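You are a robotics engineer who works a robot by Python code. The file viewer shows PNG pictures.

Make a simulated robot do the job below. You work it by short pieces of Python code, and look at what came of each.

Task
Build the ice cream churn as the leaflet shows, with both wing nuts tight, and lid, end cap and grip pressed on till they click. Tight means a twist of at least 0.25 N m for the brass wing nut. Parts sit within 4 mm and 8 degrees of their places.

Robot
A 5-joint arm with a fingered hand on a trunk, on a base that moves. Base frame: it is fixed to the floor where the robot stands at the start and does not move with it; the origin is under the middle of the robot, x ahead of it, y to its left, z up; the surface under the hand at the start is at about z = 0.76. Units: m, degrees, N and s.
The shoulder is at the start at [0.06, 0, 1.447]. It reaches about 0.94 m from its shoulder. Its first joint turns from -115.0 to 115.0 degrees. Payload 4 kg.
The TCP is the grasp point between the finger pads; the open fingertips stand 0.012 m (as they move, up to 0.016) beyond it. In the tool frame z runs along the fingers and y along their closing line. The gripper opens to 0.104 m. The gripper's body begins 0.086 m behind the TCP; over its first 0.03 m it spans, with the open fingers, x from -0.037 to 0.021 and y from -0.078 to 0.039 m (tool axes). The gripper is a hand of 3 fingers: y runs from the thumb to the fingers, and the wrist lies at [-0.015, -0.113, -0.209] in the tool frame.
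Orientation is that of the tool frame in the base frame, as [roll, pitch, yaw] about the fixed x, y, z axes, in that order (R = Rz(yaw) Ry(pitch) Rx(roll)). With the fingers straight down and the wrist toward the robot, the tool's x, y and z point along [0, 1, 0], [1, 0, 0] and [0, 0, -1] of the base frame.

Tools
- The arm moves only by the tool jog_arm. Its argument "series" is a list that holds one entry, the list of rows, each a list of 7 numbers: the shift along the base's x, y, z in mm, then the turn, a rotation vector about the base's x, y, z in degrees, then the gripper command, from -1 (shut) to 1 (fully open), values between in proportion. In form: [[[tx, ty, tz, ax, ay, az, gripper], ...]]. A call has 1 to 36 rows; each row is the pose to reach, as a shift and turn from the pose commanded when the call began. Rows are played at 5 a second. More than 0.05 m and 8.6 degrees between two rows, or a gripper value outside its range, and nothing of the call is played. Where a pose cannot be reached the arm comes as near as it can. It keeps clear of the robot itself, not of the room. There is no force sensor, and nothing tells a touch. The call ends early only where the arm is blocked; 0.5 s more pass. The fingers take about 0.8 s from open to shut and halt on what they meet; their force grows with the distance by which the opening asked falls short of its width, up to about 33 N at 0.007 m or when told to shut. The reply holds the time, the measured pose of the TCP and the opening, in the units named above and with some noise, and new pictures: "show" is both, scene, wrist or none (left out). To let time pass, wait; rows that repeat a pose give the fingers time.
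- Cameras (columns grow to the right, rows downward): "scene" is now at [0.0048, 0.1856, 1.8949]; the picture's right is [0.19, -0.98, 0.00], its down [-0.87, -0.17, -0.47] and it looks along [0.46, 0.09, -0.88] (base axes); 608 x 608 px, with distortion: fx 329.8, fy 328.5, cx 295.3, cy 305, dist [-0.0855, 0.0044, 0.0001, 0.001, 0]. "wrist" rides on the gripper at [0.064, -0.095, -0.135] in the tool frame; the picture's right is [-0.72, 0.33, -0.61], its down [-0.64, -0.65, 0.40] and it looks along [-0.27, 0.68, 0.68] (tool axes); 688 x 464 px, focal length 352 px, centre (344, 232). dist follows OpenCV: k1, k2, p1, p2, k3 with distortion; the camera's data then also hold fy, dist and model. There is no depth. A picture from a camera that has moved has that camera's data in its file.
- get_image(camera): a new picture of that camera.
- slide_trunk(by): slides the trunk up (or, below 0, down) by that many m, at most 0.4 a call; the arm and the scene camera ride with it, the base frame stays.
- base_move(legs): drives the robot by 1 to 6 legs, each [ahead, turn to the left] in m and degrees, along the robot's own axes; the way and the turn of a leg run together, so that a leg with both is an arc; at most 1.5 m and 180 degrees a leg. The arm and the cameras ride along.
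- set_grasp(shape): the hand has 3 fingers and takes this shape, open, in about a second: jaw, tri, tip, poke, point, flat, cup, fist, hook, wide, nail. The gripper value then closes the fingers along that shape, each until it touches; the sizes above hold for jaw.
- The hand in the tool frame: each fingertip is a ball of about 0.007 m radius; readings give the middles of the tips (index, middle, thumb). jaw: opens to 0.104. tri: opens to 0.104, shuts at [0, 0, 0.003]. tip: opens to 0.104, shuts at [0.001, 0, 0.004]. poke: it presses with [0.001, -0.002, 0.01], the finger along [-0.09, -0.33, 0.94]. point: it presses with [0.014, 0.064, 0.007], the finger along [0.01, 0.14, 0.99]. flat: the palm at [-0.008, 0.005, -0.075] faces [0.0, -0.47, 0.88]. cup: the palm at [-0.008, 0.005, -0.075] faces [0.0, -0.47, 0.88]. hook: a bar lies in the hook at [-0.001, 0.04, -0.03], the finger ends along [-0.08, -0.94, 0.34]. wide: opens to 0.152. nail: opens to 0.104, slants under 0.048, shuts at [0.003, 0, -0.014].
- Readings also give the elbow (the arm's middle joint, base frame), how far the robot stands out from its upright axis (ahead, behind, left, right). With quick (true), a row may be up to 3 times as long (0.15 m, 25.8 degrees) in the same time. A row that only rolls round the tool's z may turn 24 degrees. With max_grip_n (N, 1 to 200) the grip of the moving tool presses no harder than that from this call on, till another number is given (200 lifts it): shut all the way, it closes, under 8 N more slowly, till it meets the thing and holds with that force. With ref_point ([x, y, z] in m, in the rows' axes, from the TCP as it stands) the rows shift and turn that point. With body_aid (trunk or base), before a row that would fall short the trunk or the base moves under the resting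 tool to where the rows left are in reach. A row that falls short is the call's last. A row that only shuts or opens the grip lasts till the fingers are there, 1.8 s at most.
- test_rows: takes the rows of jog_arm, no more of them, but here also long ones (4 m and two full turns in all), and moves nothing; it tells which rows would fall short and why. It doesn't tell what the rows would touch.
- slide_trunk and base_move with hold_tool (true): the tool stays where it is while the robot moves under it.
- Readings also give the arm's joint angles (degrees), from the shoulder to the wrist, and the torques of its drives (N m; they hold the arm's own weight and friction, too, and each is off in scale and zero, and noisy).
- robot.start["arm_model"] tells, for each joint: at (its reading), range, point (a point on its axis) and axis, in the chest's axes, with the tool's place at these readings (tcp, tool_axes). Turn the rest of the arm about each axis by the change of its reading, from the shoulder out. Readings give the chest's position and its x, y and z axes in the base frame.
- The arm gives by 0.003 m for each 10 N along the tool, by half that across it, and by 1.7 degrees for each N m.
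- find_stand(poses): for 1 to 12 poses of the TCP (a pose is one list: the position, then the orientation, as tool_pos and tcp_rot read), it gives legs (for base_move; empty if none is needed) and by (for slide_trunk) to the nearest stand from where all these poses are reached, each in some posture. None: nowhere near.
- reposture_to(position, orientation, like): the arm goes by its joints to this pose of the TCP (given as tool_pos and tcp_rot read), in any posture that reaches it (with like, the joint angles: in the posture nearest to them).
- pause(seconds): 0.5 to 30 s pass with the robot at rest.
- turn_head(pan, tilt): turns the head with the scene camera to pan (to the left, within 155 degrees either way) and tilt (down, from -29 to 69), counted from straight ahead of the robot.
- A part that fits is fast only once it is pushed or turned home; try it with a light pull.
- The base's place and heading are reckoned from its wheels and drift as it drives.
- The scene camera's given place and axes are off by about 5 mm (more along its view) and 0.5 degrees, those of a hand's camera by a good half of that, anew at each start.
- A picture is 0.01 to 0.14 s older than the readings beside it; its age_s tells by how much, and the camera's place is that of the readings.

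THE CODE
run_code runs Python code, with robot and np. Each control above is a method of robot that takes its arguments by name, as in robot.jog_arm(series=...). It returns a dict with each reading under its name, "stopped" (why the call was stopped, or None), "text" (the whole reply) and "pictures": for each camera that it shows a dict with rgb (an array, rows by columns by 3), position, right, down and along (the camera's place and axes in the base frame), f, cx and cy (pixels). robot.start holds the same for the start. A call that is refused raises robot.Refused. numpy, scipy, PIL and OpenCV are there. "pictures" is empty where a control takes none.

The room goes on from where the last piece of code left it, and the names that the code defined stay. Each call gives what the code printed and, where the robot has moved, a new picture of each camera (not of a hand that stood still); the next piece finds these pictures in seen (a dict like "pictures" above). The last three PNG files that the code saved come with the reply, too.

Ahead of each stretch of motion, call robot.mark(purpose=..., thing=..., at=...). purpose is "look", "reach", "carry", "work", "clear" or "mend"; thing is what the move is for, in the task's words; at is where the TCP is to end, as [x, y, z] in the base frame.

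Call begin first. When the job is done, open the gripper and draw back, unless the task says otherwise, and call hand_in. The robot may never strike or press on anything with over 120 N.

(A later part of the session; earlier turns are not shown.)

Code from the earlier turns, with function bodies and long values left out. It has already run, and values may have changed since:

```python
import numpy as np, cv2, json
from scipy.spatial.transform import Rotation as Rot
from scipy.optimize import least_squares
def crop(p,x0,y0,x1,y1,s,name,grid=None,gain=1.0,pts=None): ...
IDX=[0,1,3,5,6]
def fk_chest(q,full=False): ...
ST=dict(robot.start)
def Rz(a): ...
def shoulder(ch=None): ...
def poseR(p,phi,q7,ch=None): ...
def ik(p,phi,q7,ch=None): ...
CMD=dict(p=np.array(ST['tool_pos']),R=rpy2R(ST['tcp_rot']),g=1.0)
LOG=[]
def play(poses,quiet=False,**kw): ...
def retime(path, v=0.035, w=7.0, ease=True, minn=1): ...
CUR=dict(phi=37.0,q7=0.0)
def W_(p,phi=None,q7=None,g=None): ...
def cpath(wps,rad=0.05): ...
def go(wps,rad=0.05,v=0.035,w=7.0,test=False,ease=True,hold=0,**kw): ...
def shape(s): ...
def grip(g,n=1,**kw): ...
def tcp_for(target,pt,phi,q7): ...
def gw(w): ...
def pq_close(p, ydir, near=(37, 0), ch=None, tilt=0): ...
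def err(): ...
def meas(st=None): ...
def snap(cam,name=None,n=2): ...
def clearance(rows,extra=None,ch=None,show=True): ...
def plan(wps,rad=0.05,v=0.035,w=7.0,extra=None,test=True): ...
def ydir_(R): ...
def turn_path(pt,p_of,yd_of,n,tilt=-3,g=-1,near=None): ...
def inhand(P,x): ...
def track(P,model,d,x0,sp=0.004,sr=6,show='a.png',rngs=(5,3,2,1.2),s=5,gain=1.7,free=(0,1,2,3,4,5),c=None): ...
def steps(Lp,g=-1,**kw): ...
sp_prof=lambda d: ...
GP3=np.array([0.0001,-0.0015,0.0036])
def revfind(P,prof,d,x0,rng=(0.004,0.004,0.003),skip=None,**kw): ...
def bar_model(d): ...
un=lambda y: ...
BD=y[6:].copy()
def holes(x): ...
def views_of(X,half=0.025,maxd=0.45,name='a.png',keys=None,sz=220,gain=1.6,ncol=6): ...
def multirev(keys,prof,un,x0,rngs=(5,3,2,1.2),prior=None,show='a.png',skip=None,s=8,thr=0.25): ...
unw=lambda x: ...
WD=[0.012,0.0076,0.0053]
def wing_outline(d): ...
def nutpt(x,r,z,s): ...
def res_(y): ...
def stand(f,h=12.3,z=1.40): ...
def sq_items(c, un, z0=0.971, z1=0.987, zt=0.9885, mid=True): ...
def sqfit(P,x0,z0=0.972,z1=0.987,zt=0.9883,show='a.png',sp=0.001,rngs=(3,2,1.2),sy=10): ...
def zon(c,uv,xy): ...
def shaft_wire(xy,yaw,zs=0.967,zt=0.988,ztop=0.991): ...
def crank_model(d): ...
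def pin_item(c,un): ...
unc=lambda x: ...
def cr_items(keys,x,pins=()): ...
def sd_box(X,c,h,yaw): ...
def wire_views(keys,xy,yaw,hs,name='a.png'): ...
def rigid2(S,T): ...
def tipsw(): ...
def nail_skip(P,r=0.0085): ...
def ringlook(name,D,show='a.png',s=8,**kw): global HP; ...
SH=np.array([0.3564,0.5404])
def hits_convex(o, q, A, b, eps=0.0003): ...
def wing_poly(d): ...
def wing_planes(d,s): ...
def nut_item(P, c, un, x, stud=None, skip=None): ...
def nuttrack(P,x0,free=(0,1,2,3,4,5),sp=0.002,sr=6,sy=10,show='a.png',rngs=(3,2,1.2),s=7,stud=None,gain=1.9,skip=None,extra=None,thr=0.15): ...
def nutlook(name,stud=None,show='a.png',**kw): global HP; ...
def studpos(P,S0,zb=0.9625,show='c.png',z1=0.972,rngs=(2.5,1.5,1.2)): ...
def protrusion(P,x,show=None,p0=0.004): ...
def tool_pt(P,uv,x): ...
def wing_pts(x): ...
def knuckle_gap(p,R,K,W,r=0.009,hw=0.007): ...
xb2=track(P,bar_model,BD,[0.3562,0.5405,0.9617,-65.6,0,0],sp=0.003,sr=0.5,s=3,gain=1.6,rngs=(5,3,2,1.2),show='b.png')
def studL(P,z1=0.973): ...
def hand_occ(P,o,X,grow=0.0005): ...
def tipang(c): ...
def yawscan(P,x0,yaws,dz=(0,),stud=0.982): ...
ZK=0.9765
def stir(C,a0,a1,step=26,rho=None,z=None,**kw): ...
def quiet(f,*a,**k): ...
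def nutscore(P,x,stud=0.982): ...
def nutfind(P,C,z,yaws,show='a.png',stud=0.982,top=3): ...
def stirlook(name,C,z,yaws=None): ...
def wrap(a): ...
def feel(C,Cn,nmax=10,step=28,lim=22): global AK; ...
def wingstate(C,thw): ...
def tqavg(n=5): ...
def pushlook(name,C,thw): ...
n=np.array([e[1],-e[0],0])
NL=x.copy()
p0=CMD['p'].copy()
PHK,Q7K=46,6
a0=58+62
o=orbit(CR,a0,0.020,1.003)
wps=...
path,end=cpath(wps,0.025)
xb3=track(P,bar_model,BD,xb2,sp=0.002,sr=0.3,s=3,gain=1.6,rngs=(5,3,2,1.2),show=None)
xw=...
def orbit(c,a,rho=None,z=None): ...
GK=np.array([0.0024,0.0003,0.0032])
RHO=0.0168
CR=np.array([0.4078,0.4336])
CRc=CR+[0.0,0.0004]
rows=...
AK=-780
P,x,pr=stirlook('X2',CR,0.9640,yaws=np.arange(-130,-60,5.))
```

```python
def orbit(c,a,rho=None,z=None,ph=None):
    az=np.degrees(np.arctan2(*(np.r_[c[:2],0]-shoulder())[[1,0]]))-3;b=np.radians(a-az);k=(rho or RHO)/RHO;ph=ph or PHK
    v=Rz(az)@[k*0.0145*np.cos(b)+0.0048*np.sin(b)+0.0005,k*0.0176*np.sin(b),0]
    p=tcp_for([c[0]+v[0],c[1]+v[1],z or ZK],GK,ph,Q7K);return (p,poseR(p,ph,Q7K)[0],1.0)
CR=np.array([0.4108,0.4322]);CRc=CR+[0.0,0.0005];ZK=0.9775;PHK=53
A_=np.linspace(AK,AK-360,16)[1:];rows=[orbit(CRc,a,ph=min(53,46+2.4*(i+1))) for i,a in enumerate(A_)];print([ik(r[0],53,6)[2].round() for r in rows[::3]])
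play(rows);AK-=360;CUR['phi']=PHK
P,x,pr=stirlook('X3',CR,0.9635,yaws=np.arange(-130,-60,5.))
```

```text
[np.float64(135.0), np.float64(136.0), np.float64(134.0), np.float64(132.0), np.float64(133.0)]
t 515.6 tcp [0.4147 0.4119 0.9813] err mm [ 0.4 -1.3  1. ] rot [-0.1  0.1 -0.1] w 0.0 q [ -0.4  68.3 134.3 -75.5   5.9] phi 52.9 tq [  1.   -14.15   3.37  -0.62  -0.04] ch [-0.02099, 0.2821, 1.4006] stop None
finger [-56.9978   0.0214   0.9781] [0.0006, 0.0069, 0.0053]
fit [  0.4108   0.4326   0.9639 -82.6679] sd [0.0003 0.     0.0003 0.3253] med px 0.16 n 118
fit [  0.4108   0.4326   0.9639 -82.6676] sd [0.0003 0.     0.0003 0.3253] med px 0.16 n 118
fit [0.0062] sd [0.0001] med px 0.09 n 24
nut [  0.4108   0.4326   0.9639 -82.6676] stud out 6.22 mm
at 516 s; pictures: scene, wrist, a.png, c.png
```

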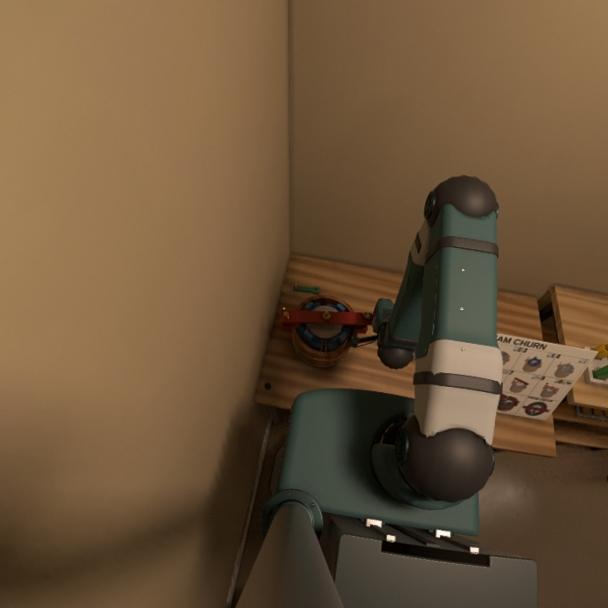

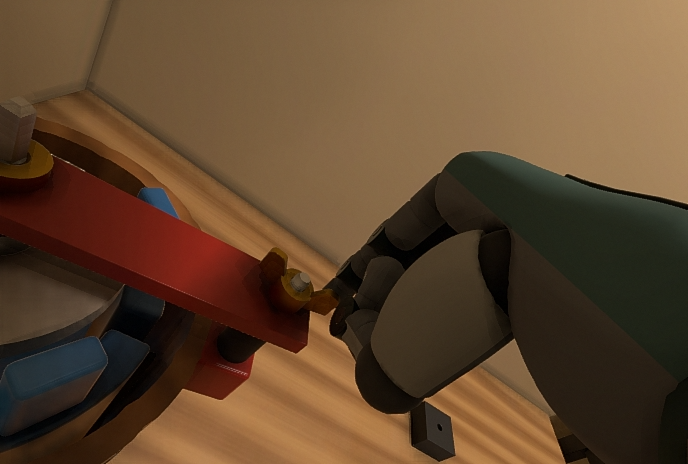

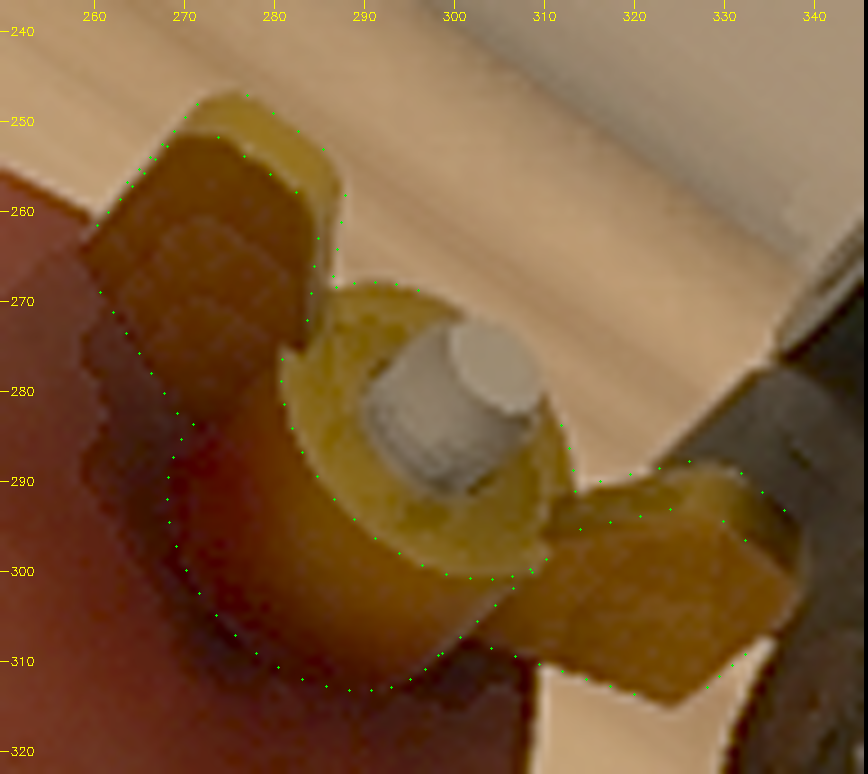

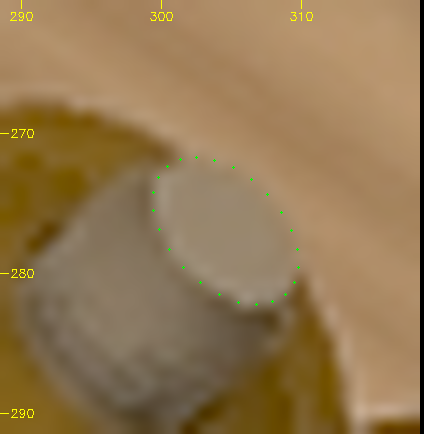

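```python
CR=np.array([0.4108,0.4325]);CRc=CR+[-0.0003,0.0010]
stir(CRc,AK,AK-360,step=24);AK-=360
P,x,pr=stirlook('X4',CR,0.9626,yaws=np.arange(-130,-60,5.))
```

```text
t 519.1 tcp [0.4158 0.4133 0.9806] err mm [ 1.8 -0.7  0.3] rot [-0.1 -0.1  0. ] w 0.0 q [ -0.6  68.6 134.  -75.7   5.8] phi 53.1 tq [  0.72 -13.45   2.95  -0.58  -0.02] ch [-0.02109, 0.2822, 1.4006] stop None
finger [-59.5885   0.02     0.978 ] [0.0007, 0.0045, 0.004]
fit [  0.4103   0.4324   0.9624 -81.6331] sd [0.0004 0.0001 0.0003 0.3434] med px 0.20 n 114
fit [  0.4103   0.4324   0.9624 -81.6296] sd [0.0004 0.0001 0.0003 0.3433] med px 0.20 n 114
fit [0.0075] sd [0.0001] med px 0.12 n 24
nut [  0.4103   0.4324   0.9624 -81.6296] stud out 7.53 mm
at 519 s; pictures: scene, wrist, a.png, c.png
```

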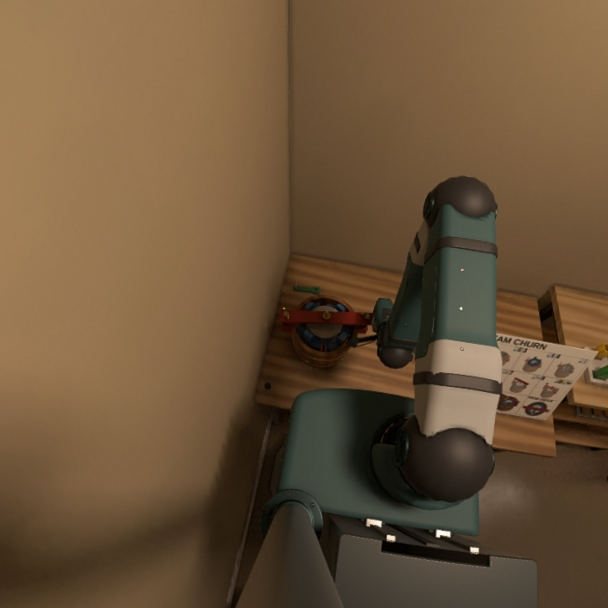

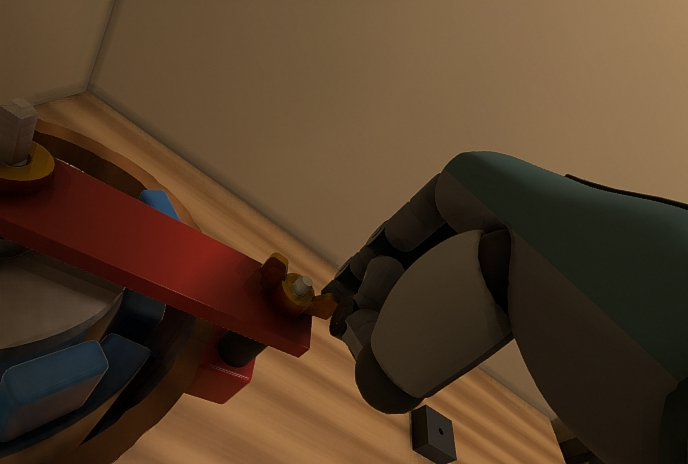

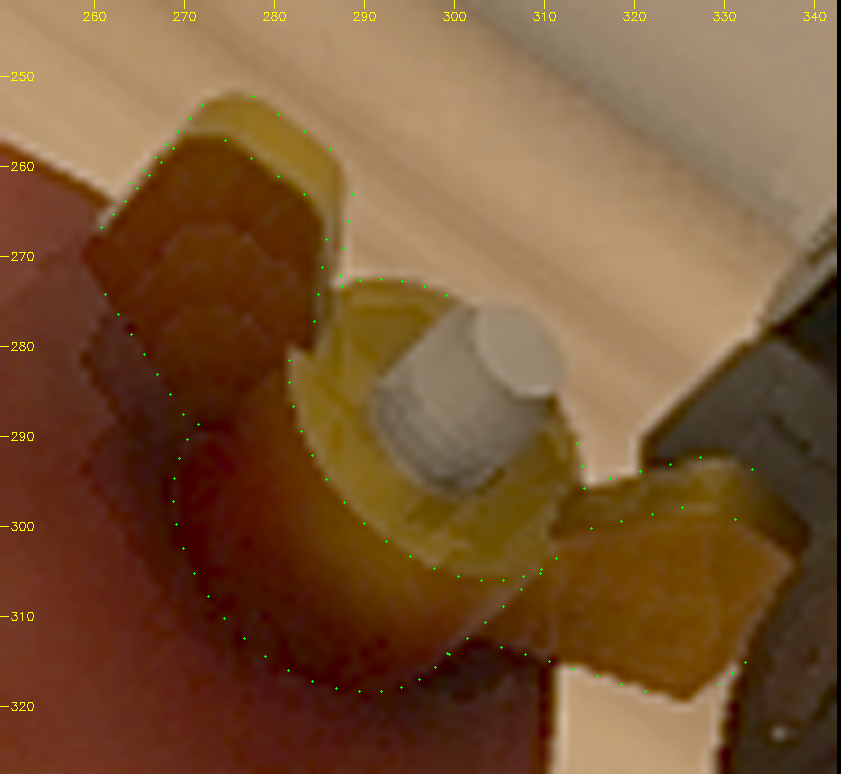

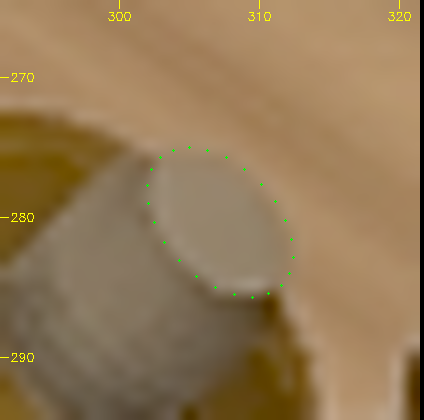

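```python
stir(CRc,AK,AK-200,step=24);AK-=200;print(tipang(CR),wrap(AK),ST['fingertips'][0])
def feel(C,Cn,nmax=10,step=16,lim=24):
    global AK
    for i in range(nmax):
        stir(C,AK,AK-step,step=30,quiet=True);AK-=step;ta=tipang(Cn);tq=np.array(ST['joint torques'])[IDX];lag=wrap(ta[0]-AK)
        print(round(wrap(AK)),'finger %.0f rho %.4f z %.4f lag %.0f'%(*ta,lag),'tip',ST['fingertips'][0],'err',np.round(err()*1e3,1),'tq',tq)
        if lag>lim or abs(tq[0])>2.4 or ta[1]>0.0235 or abs(tq[2]-1.6)>2.4: return True
    return False
print(feel(CRc,CR,6))
P,x,pr=stirlook('X5',CR,0.9618,yaws=np.arange(-180,0,6.))
```

```text
t 521.5 tcp [0.4103 0.4473 0.9806] err mm [-1.4 -2.1  0.4] rot [-0.1  0.3 -0.3] w 0.0 q [ -5.4  67.9 133.2 -73.9   6. ] phi 52.8 tq [  0.69 -16.96  -0.78  -1.91   0.12] ch [-0.0218, 0.2819, 1.4006] stop None
(np.float64(104.72708513759969), np.float64(0.01713244731560922), np.float64(0.977662323821216)) 100 [0.0025, -0.004, 0.0022]
84 finger 93 rho 0.0161 z 0.9809 lag 9 tip [0.0024, -0.0031, 0.0006] err [-2.  -2.3  1.8] tq [  1.26 -17.19  -0.95  -1.71  -0.01]
True
finger [92.5508  0.0161  0.9809] [0.0024, -0.0031, 0.0006]
fit [   0.4104    0.4324    0.9622 -152.7504] sd [0.0009 0.0002 0.0009 0.9767] med px 0.14 n 40
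fit [   0.4104    0.4324    0.9622 -152.7534] sd [0.0009 0.0002 0.0009 0.9797] med px 0.13 n 40
fit [0.0082] sd [0.0001] med px 0.24 n 24
nut [   0.4104    0.4324    0.9622 -152.7534] stud out 8.21 mm
at 522 s; pictures: scene, wrist, a.png, c.png
```

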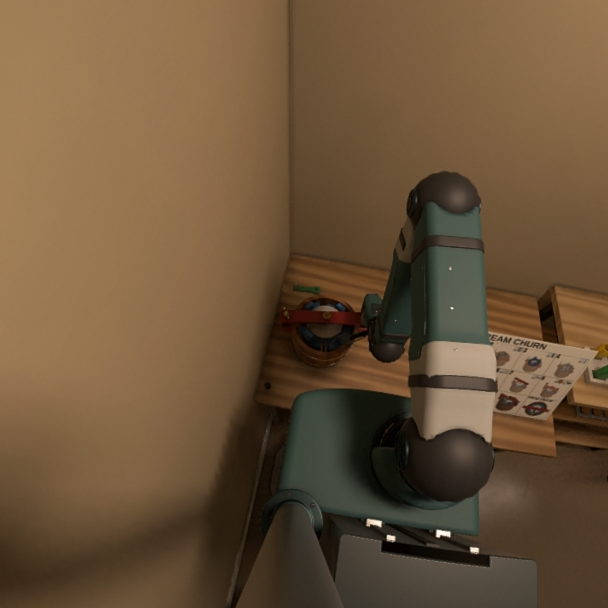

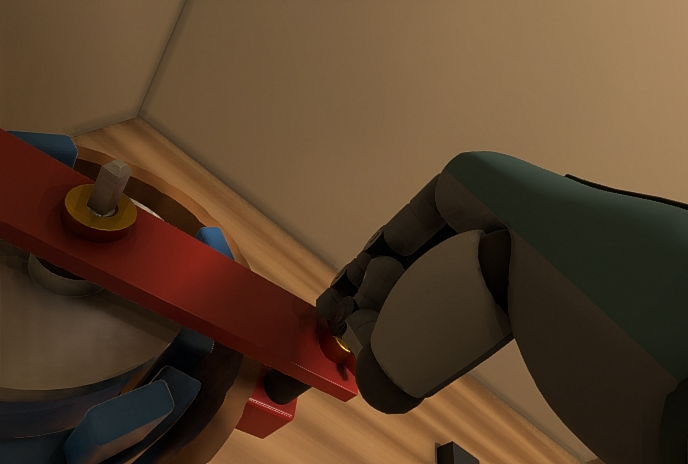

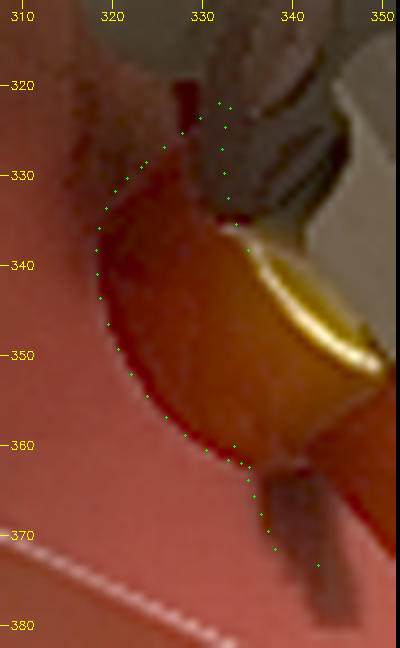

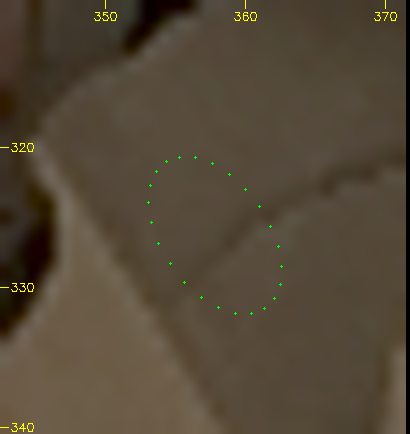

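```python
def feel(C,Cn,nmax=10,step=16,lim=24):
    global AK
    for i in range(nmax):
        stir(C,AK,AK-step,step=30,quiet=True);AK-=step;ta=tipang(Cn);tq=np.array(ST['joint torques'])[IDX];lag=wrap(ta[0]-AK);F=np.hypot(tq[0]/0.39,(tq[2]-1.6)/0.45)
        print(round(wrap(AK)),'finger %.0f rho %.4f z %.4f lag %.0f'%(*ta,lag),'tip',ST['fingertips'][0],'err',np.round(err()*1e3,1),'tq',tq,'F %.1f'%F)
        if lag>lim or F>7.5 or ta[1]>0.0235: return True
    return False
RHO0=RHO;print(feel(CRc+[0.0005,0.0005],CR,5,step=14))
P=snap('wrist','X6');crop(P,280,255,400,385,6,'b.png',grid=10,gain=1.8);
```

```text
70 finger 81 rho 0.0166 z 0.9781 lag 11 tip [0.003, -0.002, 0.0025] err [-3.4 -2.2  0.5] tq [  2.87 -17.28  -1.1   -1.59  -0.08] F 9.5
True
at 523 s; pictures: scene, wrist, b.png
```

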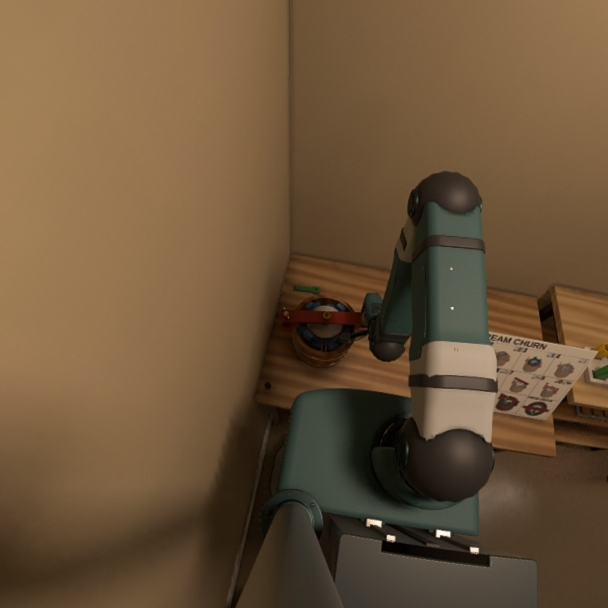

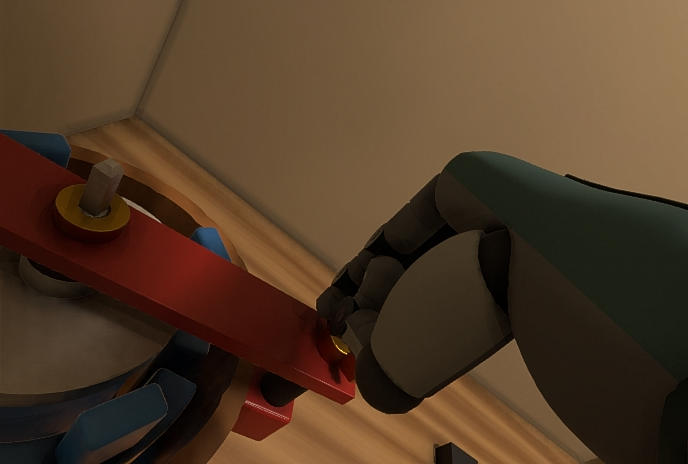

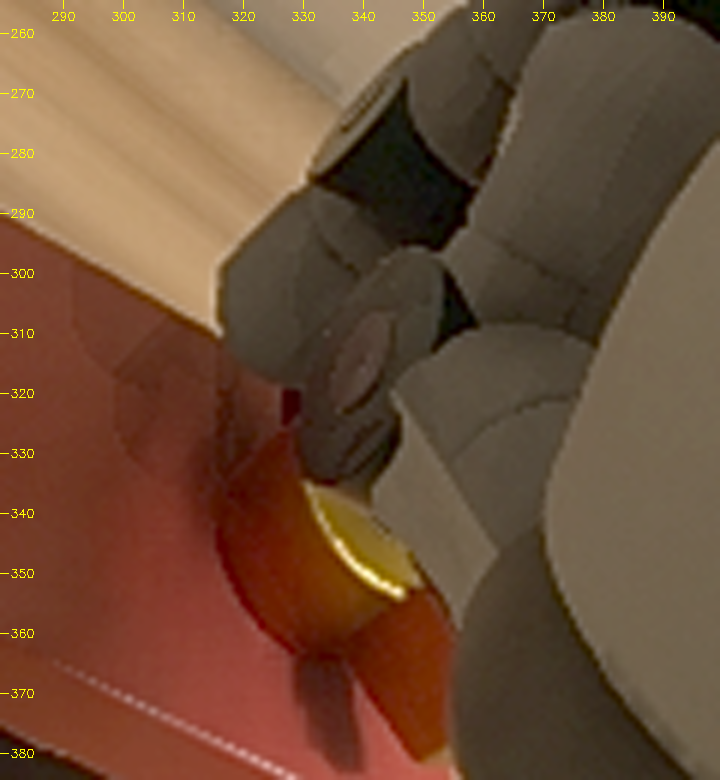

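```python
robot.mark(purpose='clear',thing='wing nut',at=[0.408,0.435,1.02])
play([orbit(CRc,92,0.0185),orbit(CRc,100,0.0195,0.984)],quiet=True)
a=pq_close([*CR,0.98],17.5+40,near=(50,-45),tilt=0);print(a)
wps=[W_(CMD['p']+[0,0,0.022],CUR['phi'],CUR['q7']-5,1.0),W_(tcp_for([*CR,1.016],GP3,*a),*a)]
path,end=cpath(wps,0.012);rows=retime(path,0.02,7);clearance(rows);go(wps,rad=0.012,v=0.02)
shape('tip');P=snap('wrist','X7');x,pr=nutfind(P,CR,0.9618,np.arange(30,80,5.));print(ydir_(CMD['R']),poseR(CMD['p'],37,0)[1])
```

```text
[ 47.4614 -46.2698]
{'tub': (57, 0, 8), 'stud R': (35, 1, 8), 'tabs': (41, 0, 8), 'lid': (59, 0, 8), 'bar': (18, 0, 8), 'nut R': (17, 2, 8)}
t 527.2 tcp [0.4096 0.4333 1.0204] err mm [-0.4 -1.4  1.3] rot [-0.2 -0.1  0.1] w 0.0 q [ -8.6  56.5 138.6 -62.6 -46.6] phi 47.5 tq [  0.02 -14.34   1.65  -0.9   -0.02] ch [-0.0215, 0.2813, 1.4019] stop None
tip 0.0974 [[0.0002, 0.0567, 0.0031], [-0.0097, -0.0042, -0.0474], [0.0012, -0.0559, 0.0029]]
fit [ 0.4118  0.431   0.9609 43.5495] sd [0.0005 0.0001 0.0004 0.2163] med px 0.14 n 110
fit [ 0.4118  0.431   0.9609 43.5496] sd [0.0005 0.0001 0.0004 0.2163] med px 0.14 n 110
fit [0.0084] sd [0.0001] med px 0.07 n 24
nut [ 0.4118  0.431   0.9609 43.5496] stud out 8.41 mm
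57.84012071556334 18.254743258456582
at 528 s; pictures: scene, wrist, a.png, c.png
```

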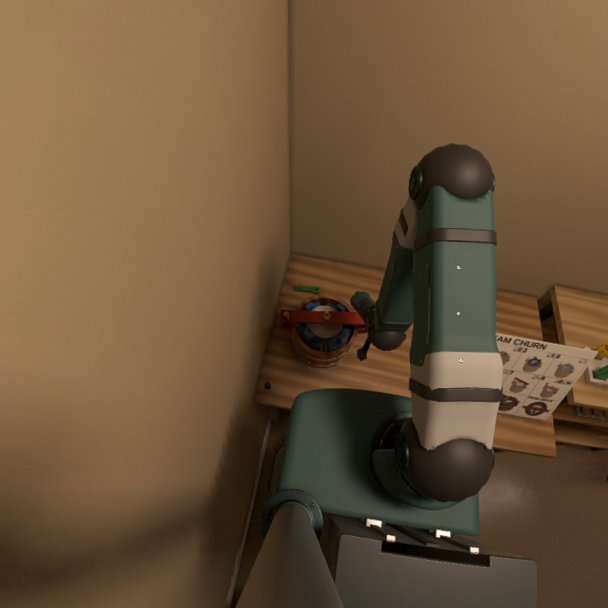

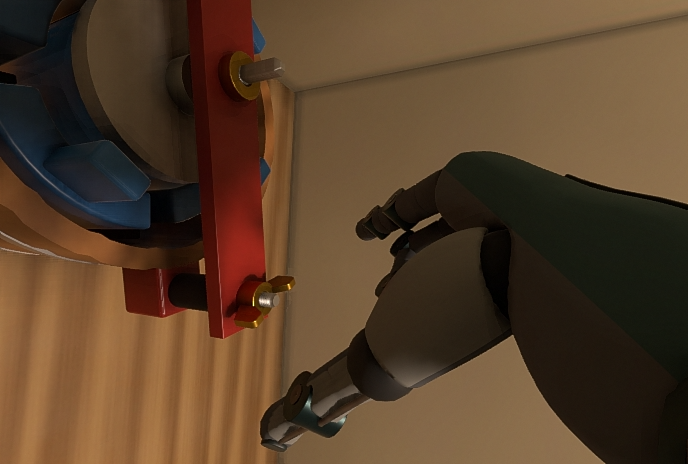

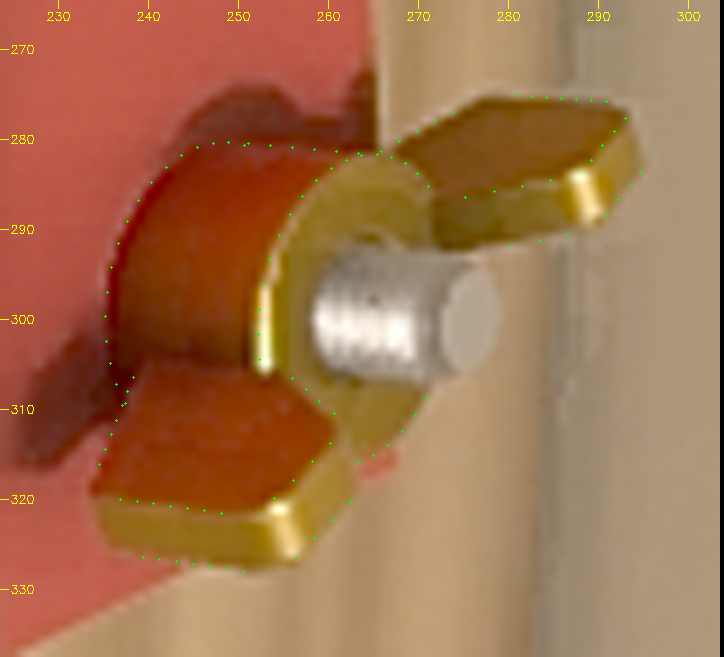

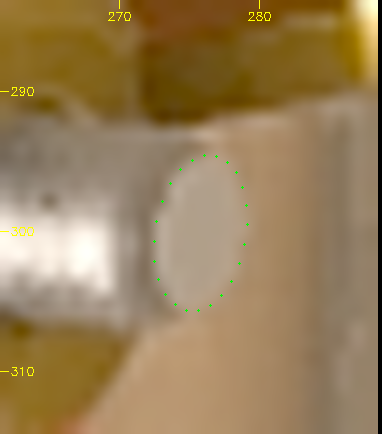

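```python
NR=x.copy();CR=np.array([0.4112,0.4315]);ZW=0.9615+0.0135;GW_=np.array([0.0002,-0.0005,0.0036]);YD=43.5+10
a=pq_close([*CR,0.98],YD,near=(CUR['phi'],CUR['q7']),tilt=-1.5);p=tcp_for([*CR,ZW],GW_,*a)+[0.0004,0.001,-0.001]
robot.mark(purpose='reach',thing='wing nut',at=p.tolist())
wps=[W_(p+[0,0,0.02],*a,gw(0.058)),W_(p,g=gw(0.056))];plan(wps,rad=0.01,v=0.018);go(wps,rad=0.01,v=0.018)
P=snap('wrist','X8');x,pr=nutfind(P,CR,0.9615,np.arange(36,52,4.));h=inhand(P,x);print('nut axis in tool',h[0]+h[1][:,2]*0.0135,ST['fingertips'],'wing end',[h[0]+h[1]@[s*0.021,0,0.0135] for s in(1,-1)])
```

```text
{'tub': (58, 3, 0), 'stud R': (18, 3, 8), 'tabs': (45, 3, 0), 'bar': (5, 3, 8), 'nut R': (4, 3, 8)}
4 rows; every row is in reach
t 529.4 tcp [0.4101 0.4318 0.9773] err mm [-0.5 -2.   0. ] rot [-0.2 -0.2 -0.1] w 0.0582 q [ -7.9  64.5 133.2 -64.7 -41.6] phi 47.0 tq [ -0.01 -14.96   1.61  -0.79   0.07] ch [-0.0215, 0.2813, 1.4019] stop None
fit [ 0.4103  0.4311  0.9616 43.1622] sd [0.0005 0.     0.0003 0.2288] med px 0.15 n 108
fit [ 0.4103  0.4311  0.9616 43.1612] sd [0.0005 0.     0.0003 0.2288] med px 0.15 n 108
fit [0.0083] sd [0.0001] med px 0.13 n 24
nut [ 0.4103  0.4311  0.9616 43.1612] stud out 8.29 mm
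nut axis in tool [ 0.0004 -0.0002  0.0025] [[0.0015, 0.0341, 0.0044], [-0.0097, -0.0042, -0.0474], [-0.0001, -0.0372, 0.0036]] wing end [array([-0.0027,  0.0204,  0.0049]), array([ 0.0035, -0.0209,  0.0002])]
at 529 s; pictures: scene, wrist, a.png, c.png
```

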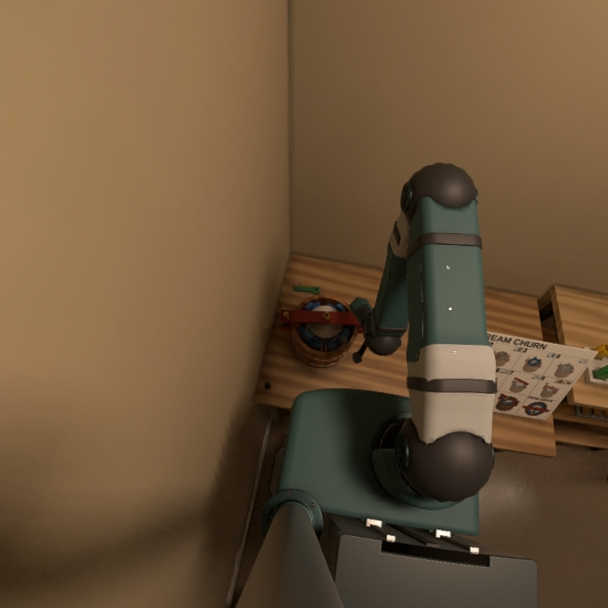

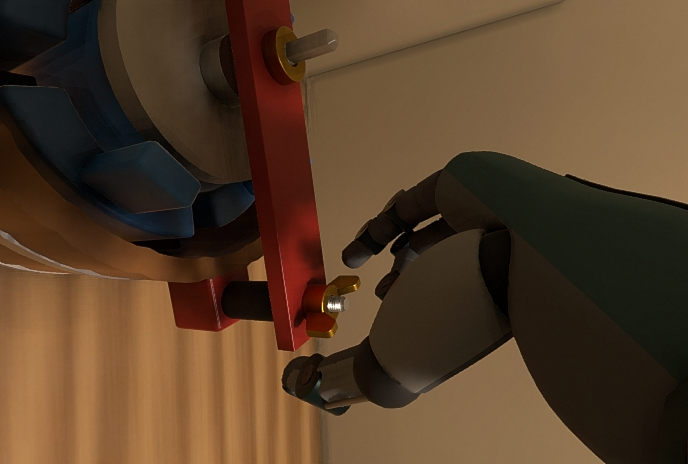

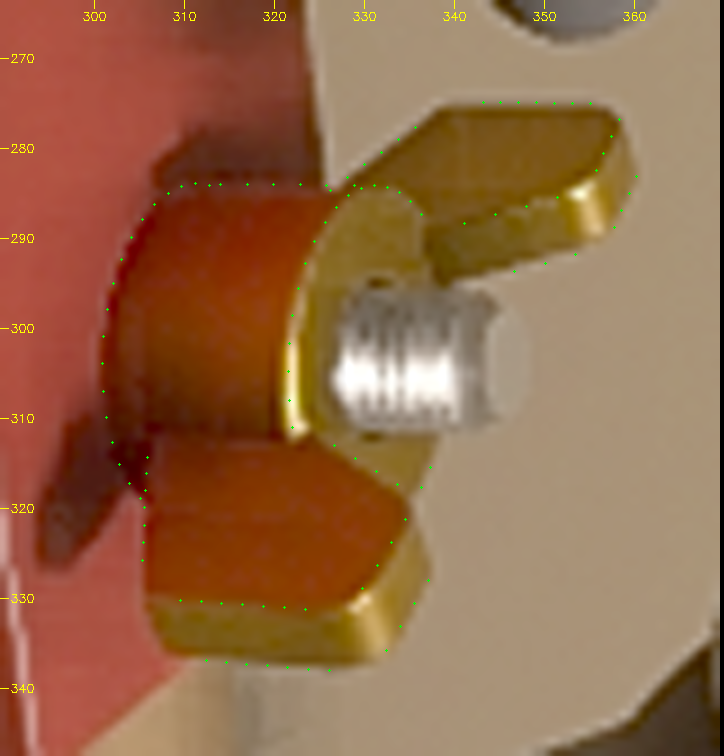

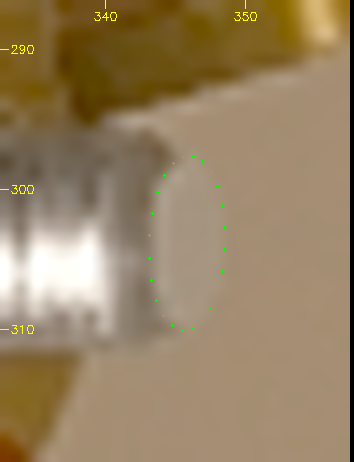

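```python
def geom(q):
    # axes and points of the five drives, TCP and tool axes in the chest frame
    p0,R0_=fk_chest(q);Jv=[];Jw=[]
    for i in range(5):
        d=np.array(q,float);d[i]+=0.01;p1,R1=fk_chest(d);Jv.append((p1-p0)/np.radians(0.01));Jw.append(Rot.from_matrix(R1@R0_.T).as_rotvec()/np.radians(0.01))
    return p0,R0_,np.array(Jv),np.array(Jw)
def gfeat(q):
    p0,R0_,Jv,Jw=geom(q);F=[]
    for i in range(5):
        f=[Jv[i][2],*[np.cross(Jw[i],R0_[:,k])[2] for k in range(3)],1.0]
        if i==1: f+=[np.sin(np.radians(q[1])),np.cos(np.radians(q[1]))]
        if i in(1,2): f+=[np.sin(np.radians(q[1]+q[2])),np.cos(np.radians(q[1]+q[2]))]
        F.append(np.array(f))
    return F
L=[(np.array(r['joint angles'])[IDX],np.array(r['joint torques'])[IDX]) for r in LOG if 'joint torques' in r and 'joint angles' in r];FF=[gfeat(q) for q,t in L];GW5=[]
for i in range(5):
    A=np.array([f[i] for f in FF]);b=np.array([t[i] for q,t in L]);sc=[0.3,0.5,0.3,0.08,0.04][i];s=least_squares(lambda w:np.r_[A@w-b,1e-3*w],np.linalg.lstsq(A,b,rcond=None)[0],loss='cauchy',f_scale=sc);GW5.append(s.x);print(i,'mad',np.median(np.abs(A@s.x-b)).round(3))
def wrench(pt=GW_,st=None,show=True):
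    st=st or ST;q=np.array(st['joint angles'])[IDX];t=np.array(st['joint torques'])[IDX]-np.array([f@w for f,w in zip(gfeat(q),GW5)]);p0,R0_,Jv,Jw=geom(q);Jp=Jv+np.cross(Jw,R0_@pt)
    A=np.c_[Jp,-Jw[:,2]];sd=np.array([0.35,0.6,0.35,0.1,0.04]);W=A/sd[:,None];C=np.linalg.inv(W.T@W);w=C@W.T@(t/sd)
    if show: print('force on thing (chest axes)',np.round(w[:3],1),'clockwise twist %.2f +- %.2f'%(w[3],np.sqrt(C[3,3])),'dtq',np.round(t,2))
    return w
wrench()
robot.mark(purpose='work',thing='wing nut',at=CMD['p'].tolist())
grip(-1,max_grip_n=15);print(ST['fingertips']);wrench()
C0=CMD['p']+CMD['R']@GW_;YH=ydir_(CMD['R'])
def twist(dy,name,n=None,dc=(0,0,0)):
    global YH,C0,NX
    y0=YH;c0=C0.copy();rows,aend=turn_path(GW_,lambda s:c0+np.array(dc)*s,lambda s:y0-dy*s,n or max(2,int(abs(dy)/4)),tilt=-1.5,near=(CUR['phi'],CUR['q7']))
    play(rows,quiet=True);CUR['phi'],CUR['q7']=aend;YH-=dy;C0=c0+dc
    P=snap('wrist',name);NX,pr=quiet(nutfind,P,NX[:2],0.9615,np.arange(NX[3]-dy-6,NX[3]+7,4.));h=inhand(P,NX)
    print('hand %.1f nut %.1f'%(ydir_(meas()[1]),NX[3]),np.round(NX[:3],4),'out %.2f'%(pr*1e3),'axis in tool',np.round(h[0]+h[1][:,2]*0.0135,4),'tips',ST['fingertips'][0],ST['fingertips'][2],'err',np.round(err()*1e3,1));wrench();return P
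NX=x.copy();P=twist(15,'X9')
```

```text
0 mad 0.226
1 mad 0.464
2 mad 0.278
3 mad 0.092
4 mad 0.025
force on thing (chest axes) [ 0.4  0.8 -1. ] clockwise twist -0.00 +- 0.07 dtq [-0.3  -0.07 -0.22  0.07  0.03]
t 530.7 tcp [0.4101 0.4318 0.9773] err mm [-0.5 -1.9 -0. ] rot [-0.1 -0.2  0.1] w 0.0379 q [ -7.9  64.5 133.2 -64.7 -41.6] phi 47.0 tq [ -0.43 -15.09   1.39  -1.     0.04] ch [-0.0214, 0.2813, 1.4019] stop None
[[0.0001, 0.0258, 0.0046], [-0.0093, -0.0028, -0.048], [-0.0001, -0.0251, 0.0031]]
force on thing (chest axes) [ 0.6  1.7 -0.2] clockwise twist -0.08 +- 0.07 dtq [-0.72 -0.2  -0.44 -0.14  0.  ]
hand 39.0 nut 28.2 [0.4103 0.4316 0.9623] out 8.43 axis in tool [-0.0012 -0.0002  0.002 ] tips [0.0023, 0.0199, 0.0036] [-0.0028, -0.0239, 0.0028] err [-2.  -0.4 -0.3]
force on thing (chest axes) [1.9 0.5 2.2] clockwise twist 0.26 +- 0.06 dtq [ 0.15 -2.6  -1.44 -0.59  0.2 ]
at 532 s; pictures: scene, wrist, a.png, c.png
```

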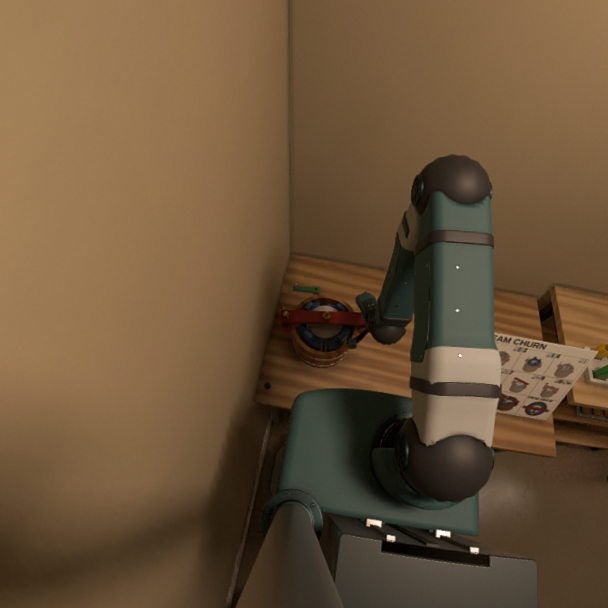

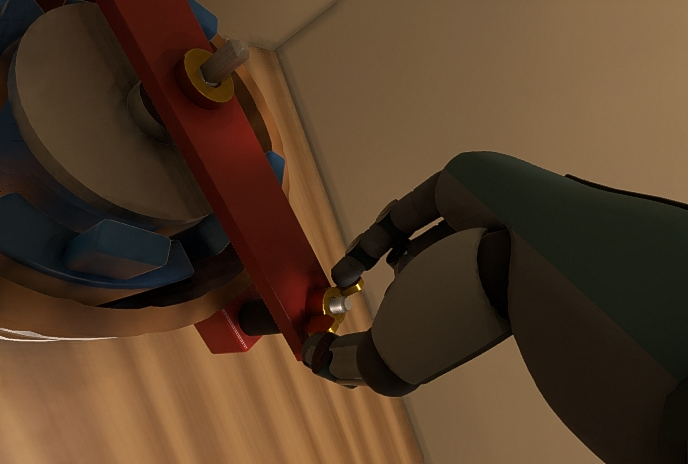

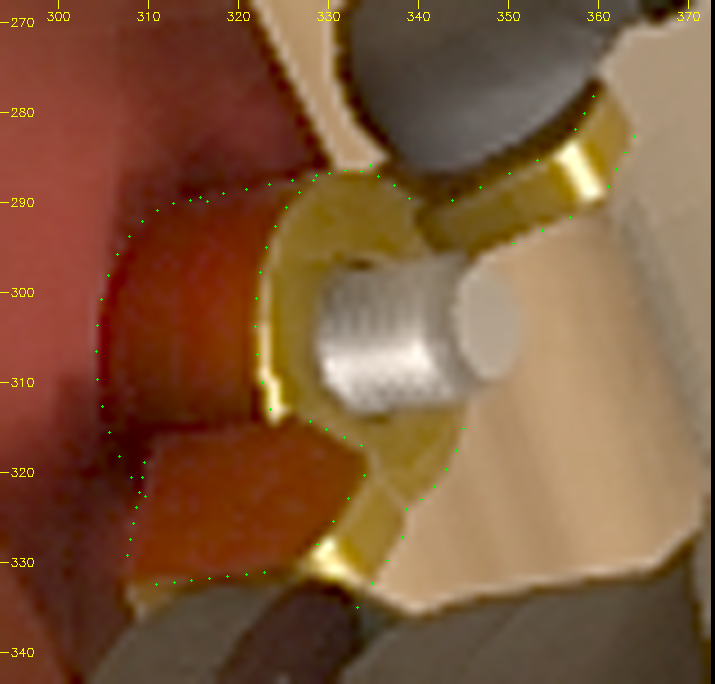

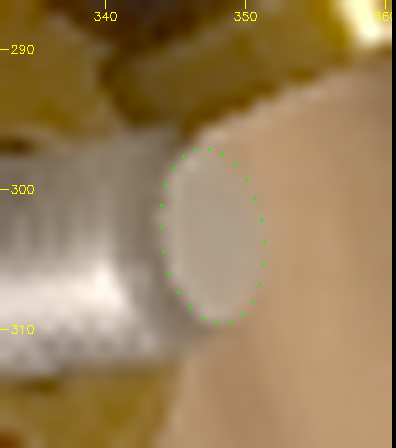

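```python
import inspect
robot.mark(purpose='work',thing='wing nut',at=[float(v) for v in CMD['p']])
P=twist(12,'X10')
print(ST['opening'] if 'opening' in ST else ST.keys())
```

```text
hand 27.2 nut 19.3 [0.4105 0.4317 0.9618] out 8.53 axis in tool [-0.0012  0.0002  0.0024] tips [0.0023, 0.0199, 0.0036] [-0.0035, -0.0224, 0.003] err [-2.  -0.1  0.2]
force on thing (chest axes) [ 3.7 -3.   1.6] clockwise twist 0.31 +- 0.06 dtq [ 1.66 -2.88 -2.24 -0.82  0.14]
dict_keys(['stopped', 'text', 'clock', 'tool_pos', 'tcp_rot', 'width', 'shape', 'fingertips', 'joint angles', 'joint torques', 'elbow', 'trunk travel left (down, up)', 'robot x, y, heading', 'stands out', 'chest position', 'chest axes', 'head pan, tilt', 'pictures', 'arm_model', "joints allow a turn about the tool's z of"])
at 533 s; pictures: scene, wrist, a.png, c.png
```

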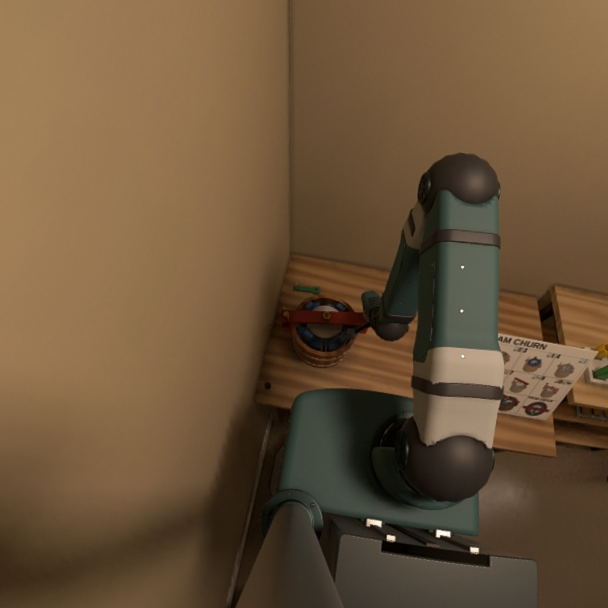

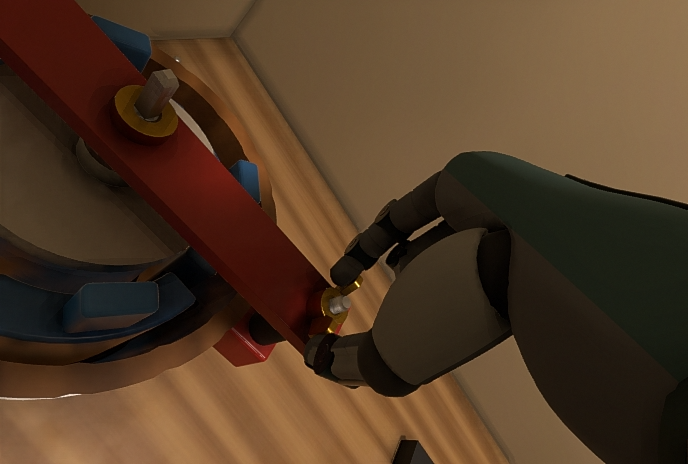

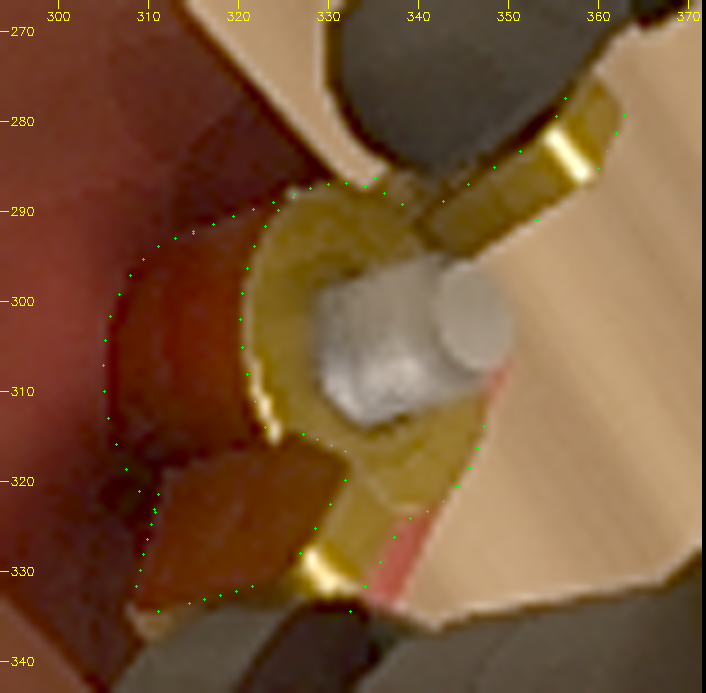

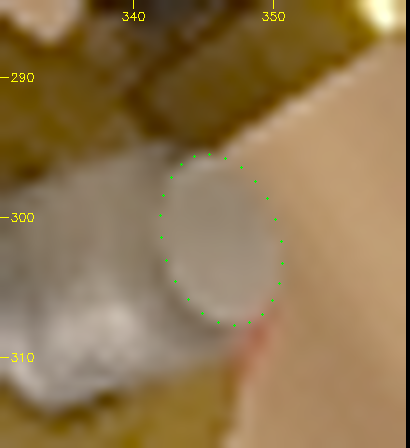

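```python
P=twist(12,'X11',dc=(0.0005,0,0))
```

```text
hand 15.5 nut 11.8 [0.4107 0.432  0.9626] out 8.46 axis in tool [-0.0017 -0.0028  0.0021] tips [0.0034, 0.0172, 0.0034] [-0.009, -0.0145, 0.0001] err [0.5 2.  0.8]
force on thing (chest axes) [-3.8 -2.   4.3] clockwise twist 0.38 +- 0.06 dtq [ 1.02 -0.17  1.79  0.31  0.23]
at 534 s; pictures: scene, wrist, a.png, c.png
```

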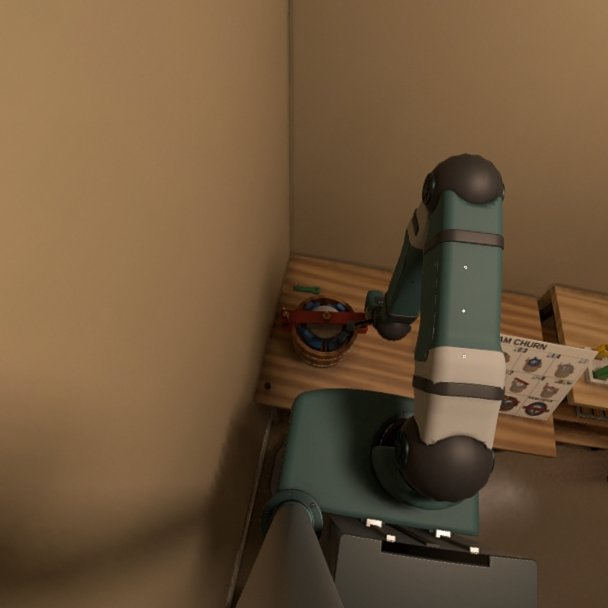

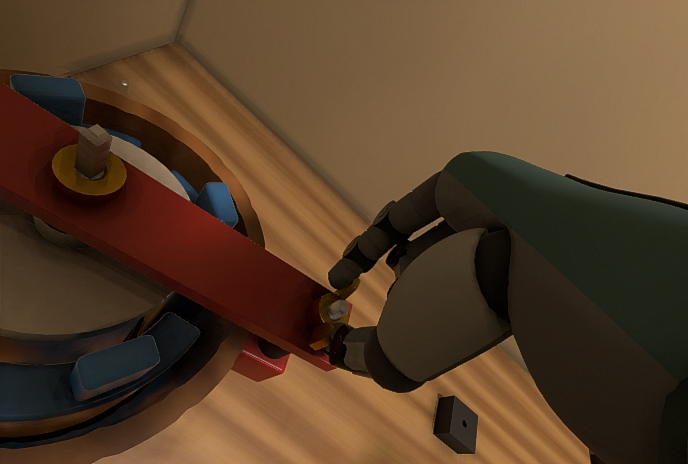

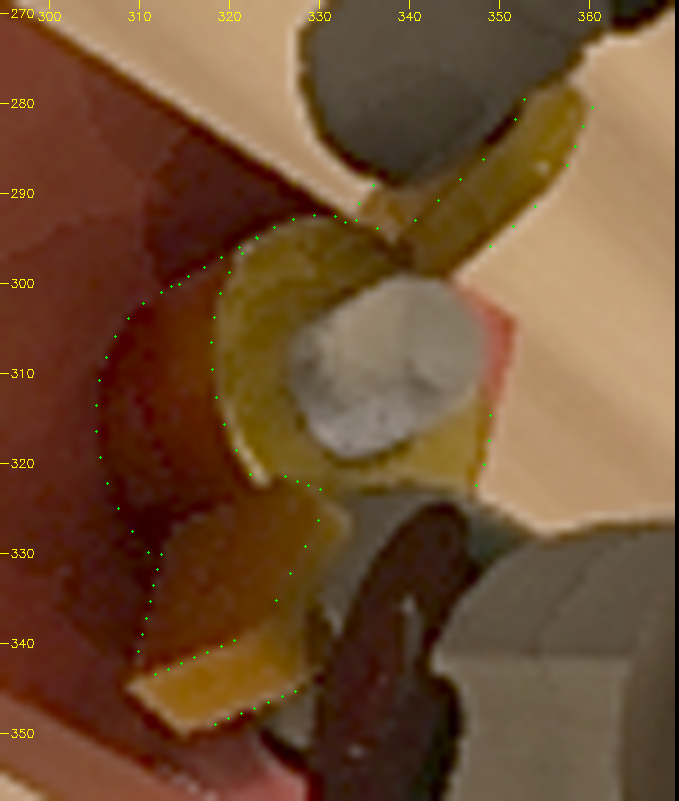

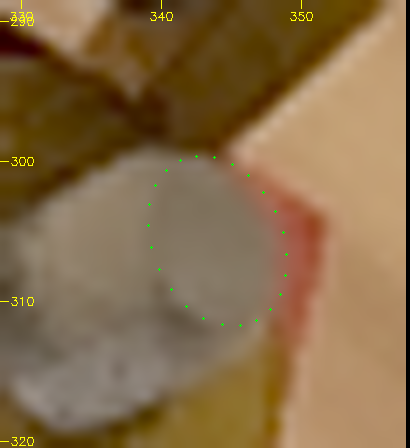

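```python
def avgw(n=8,pt=None):
    W=[];Y=[];T=[]
    for i in range(n):
        r=robot.get_image(camera='wrist')
        if 'joint torques' not in r: print(r.keys());return
        W.append(wrench(GW_ if pt is None else pt,st=r,show=False));T.append(np.array(r['joint torques'])[IDX]);Y.append(r['tcp_rot'])
    W=np.array(W);print('mean',np.round(W.mean(0),3),'sd',np.round(W.std(0),3),'tq',np.round(np.mean(T,0),3),'rot',np.round(np.mean(Y,0),2));return W.mean(0)
w_load=avgw()
```

```text
dict_keys(['stopped', 'text', 'taken', 'pictures'])
at 534 s; pictures: none, as the robot has not moved
```

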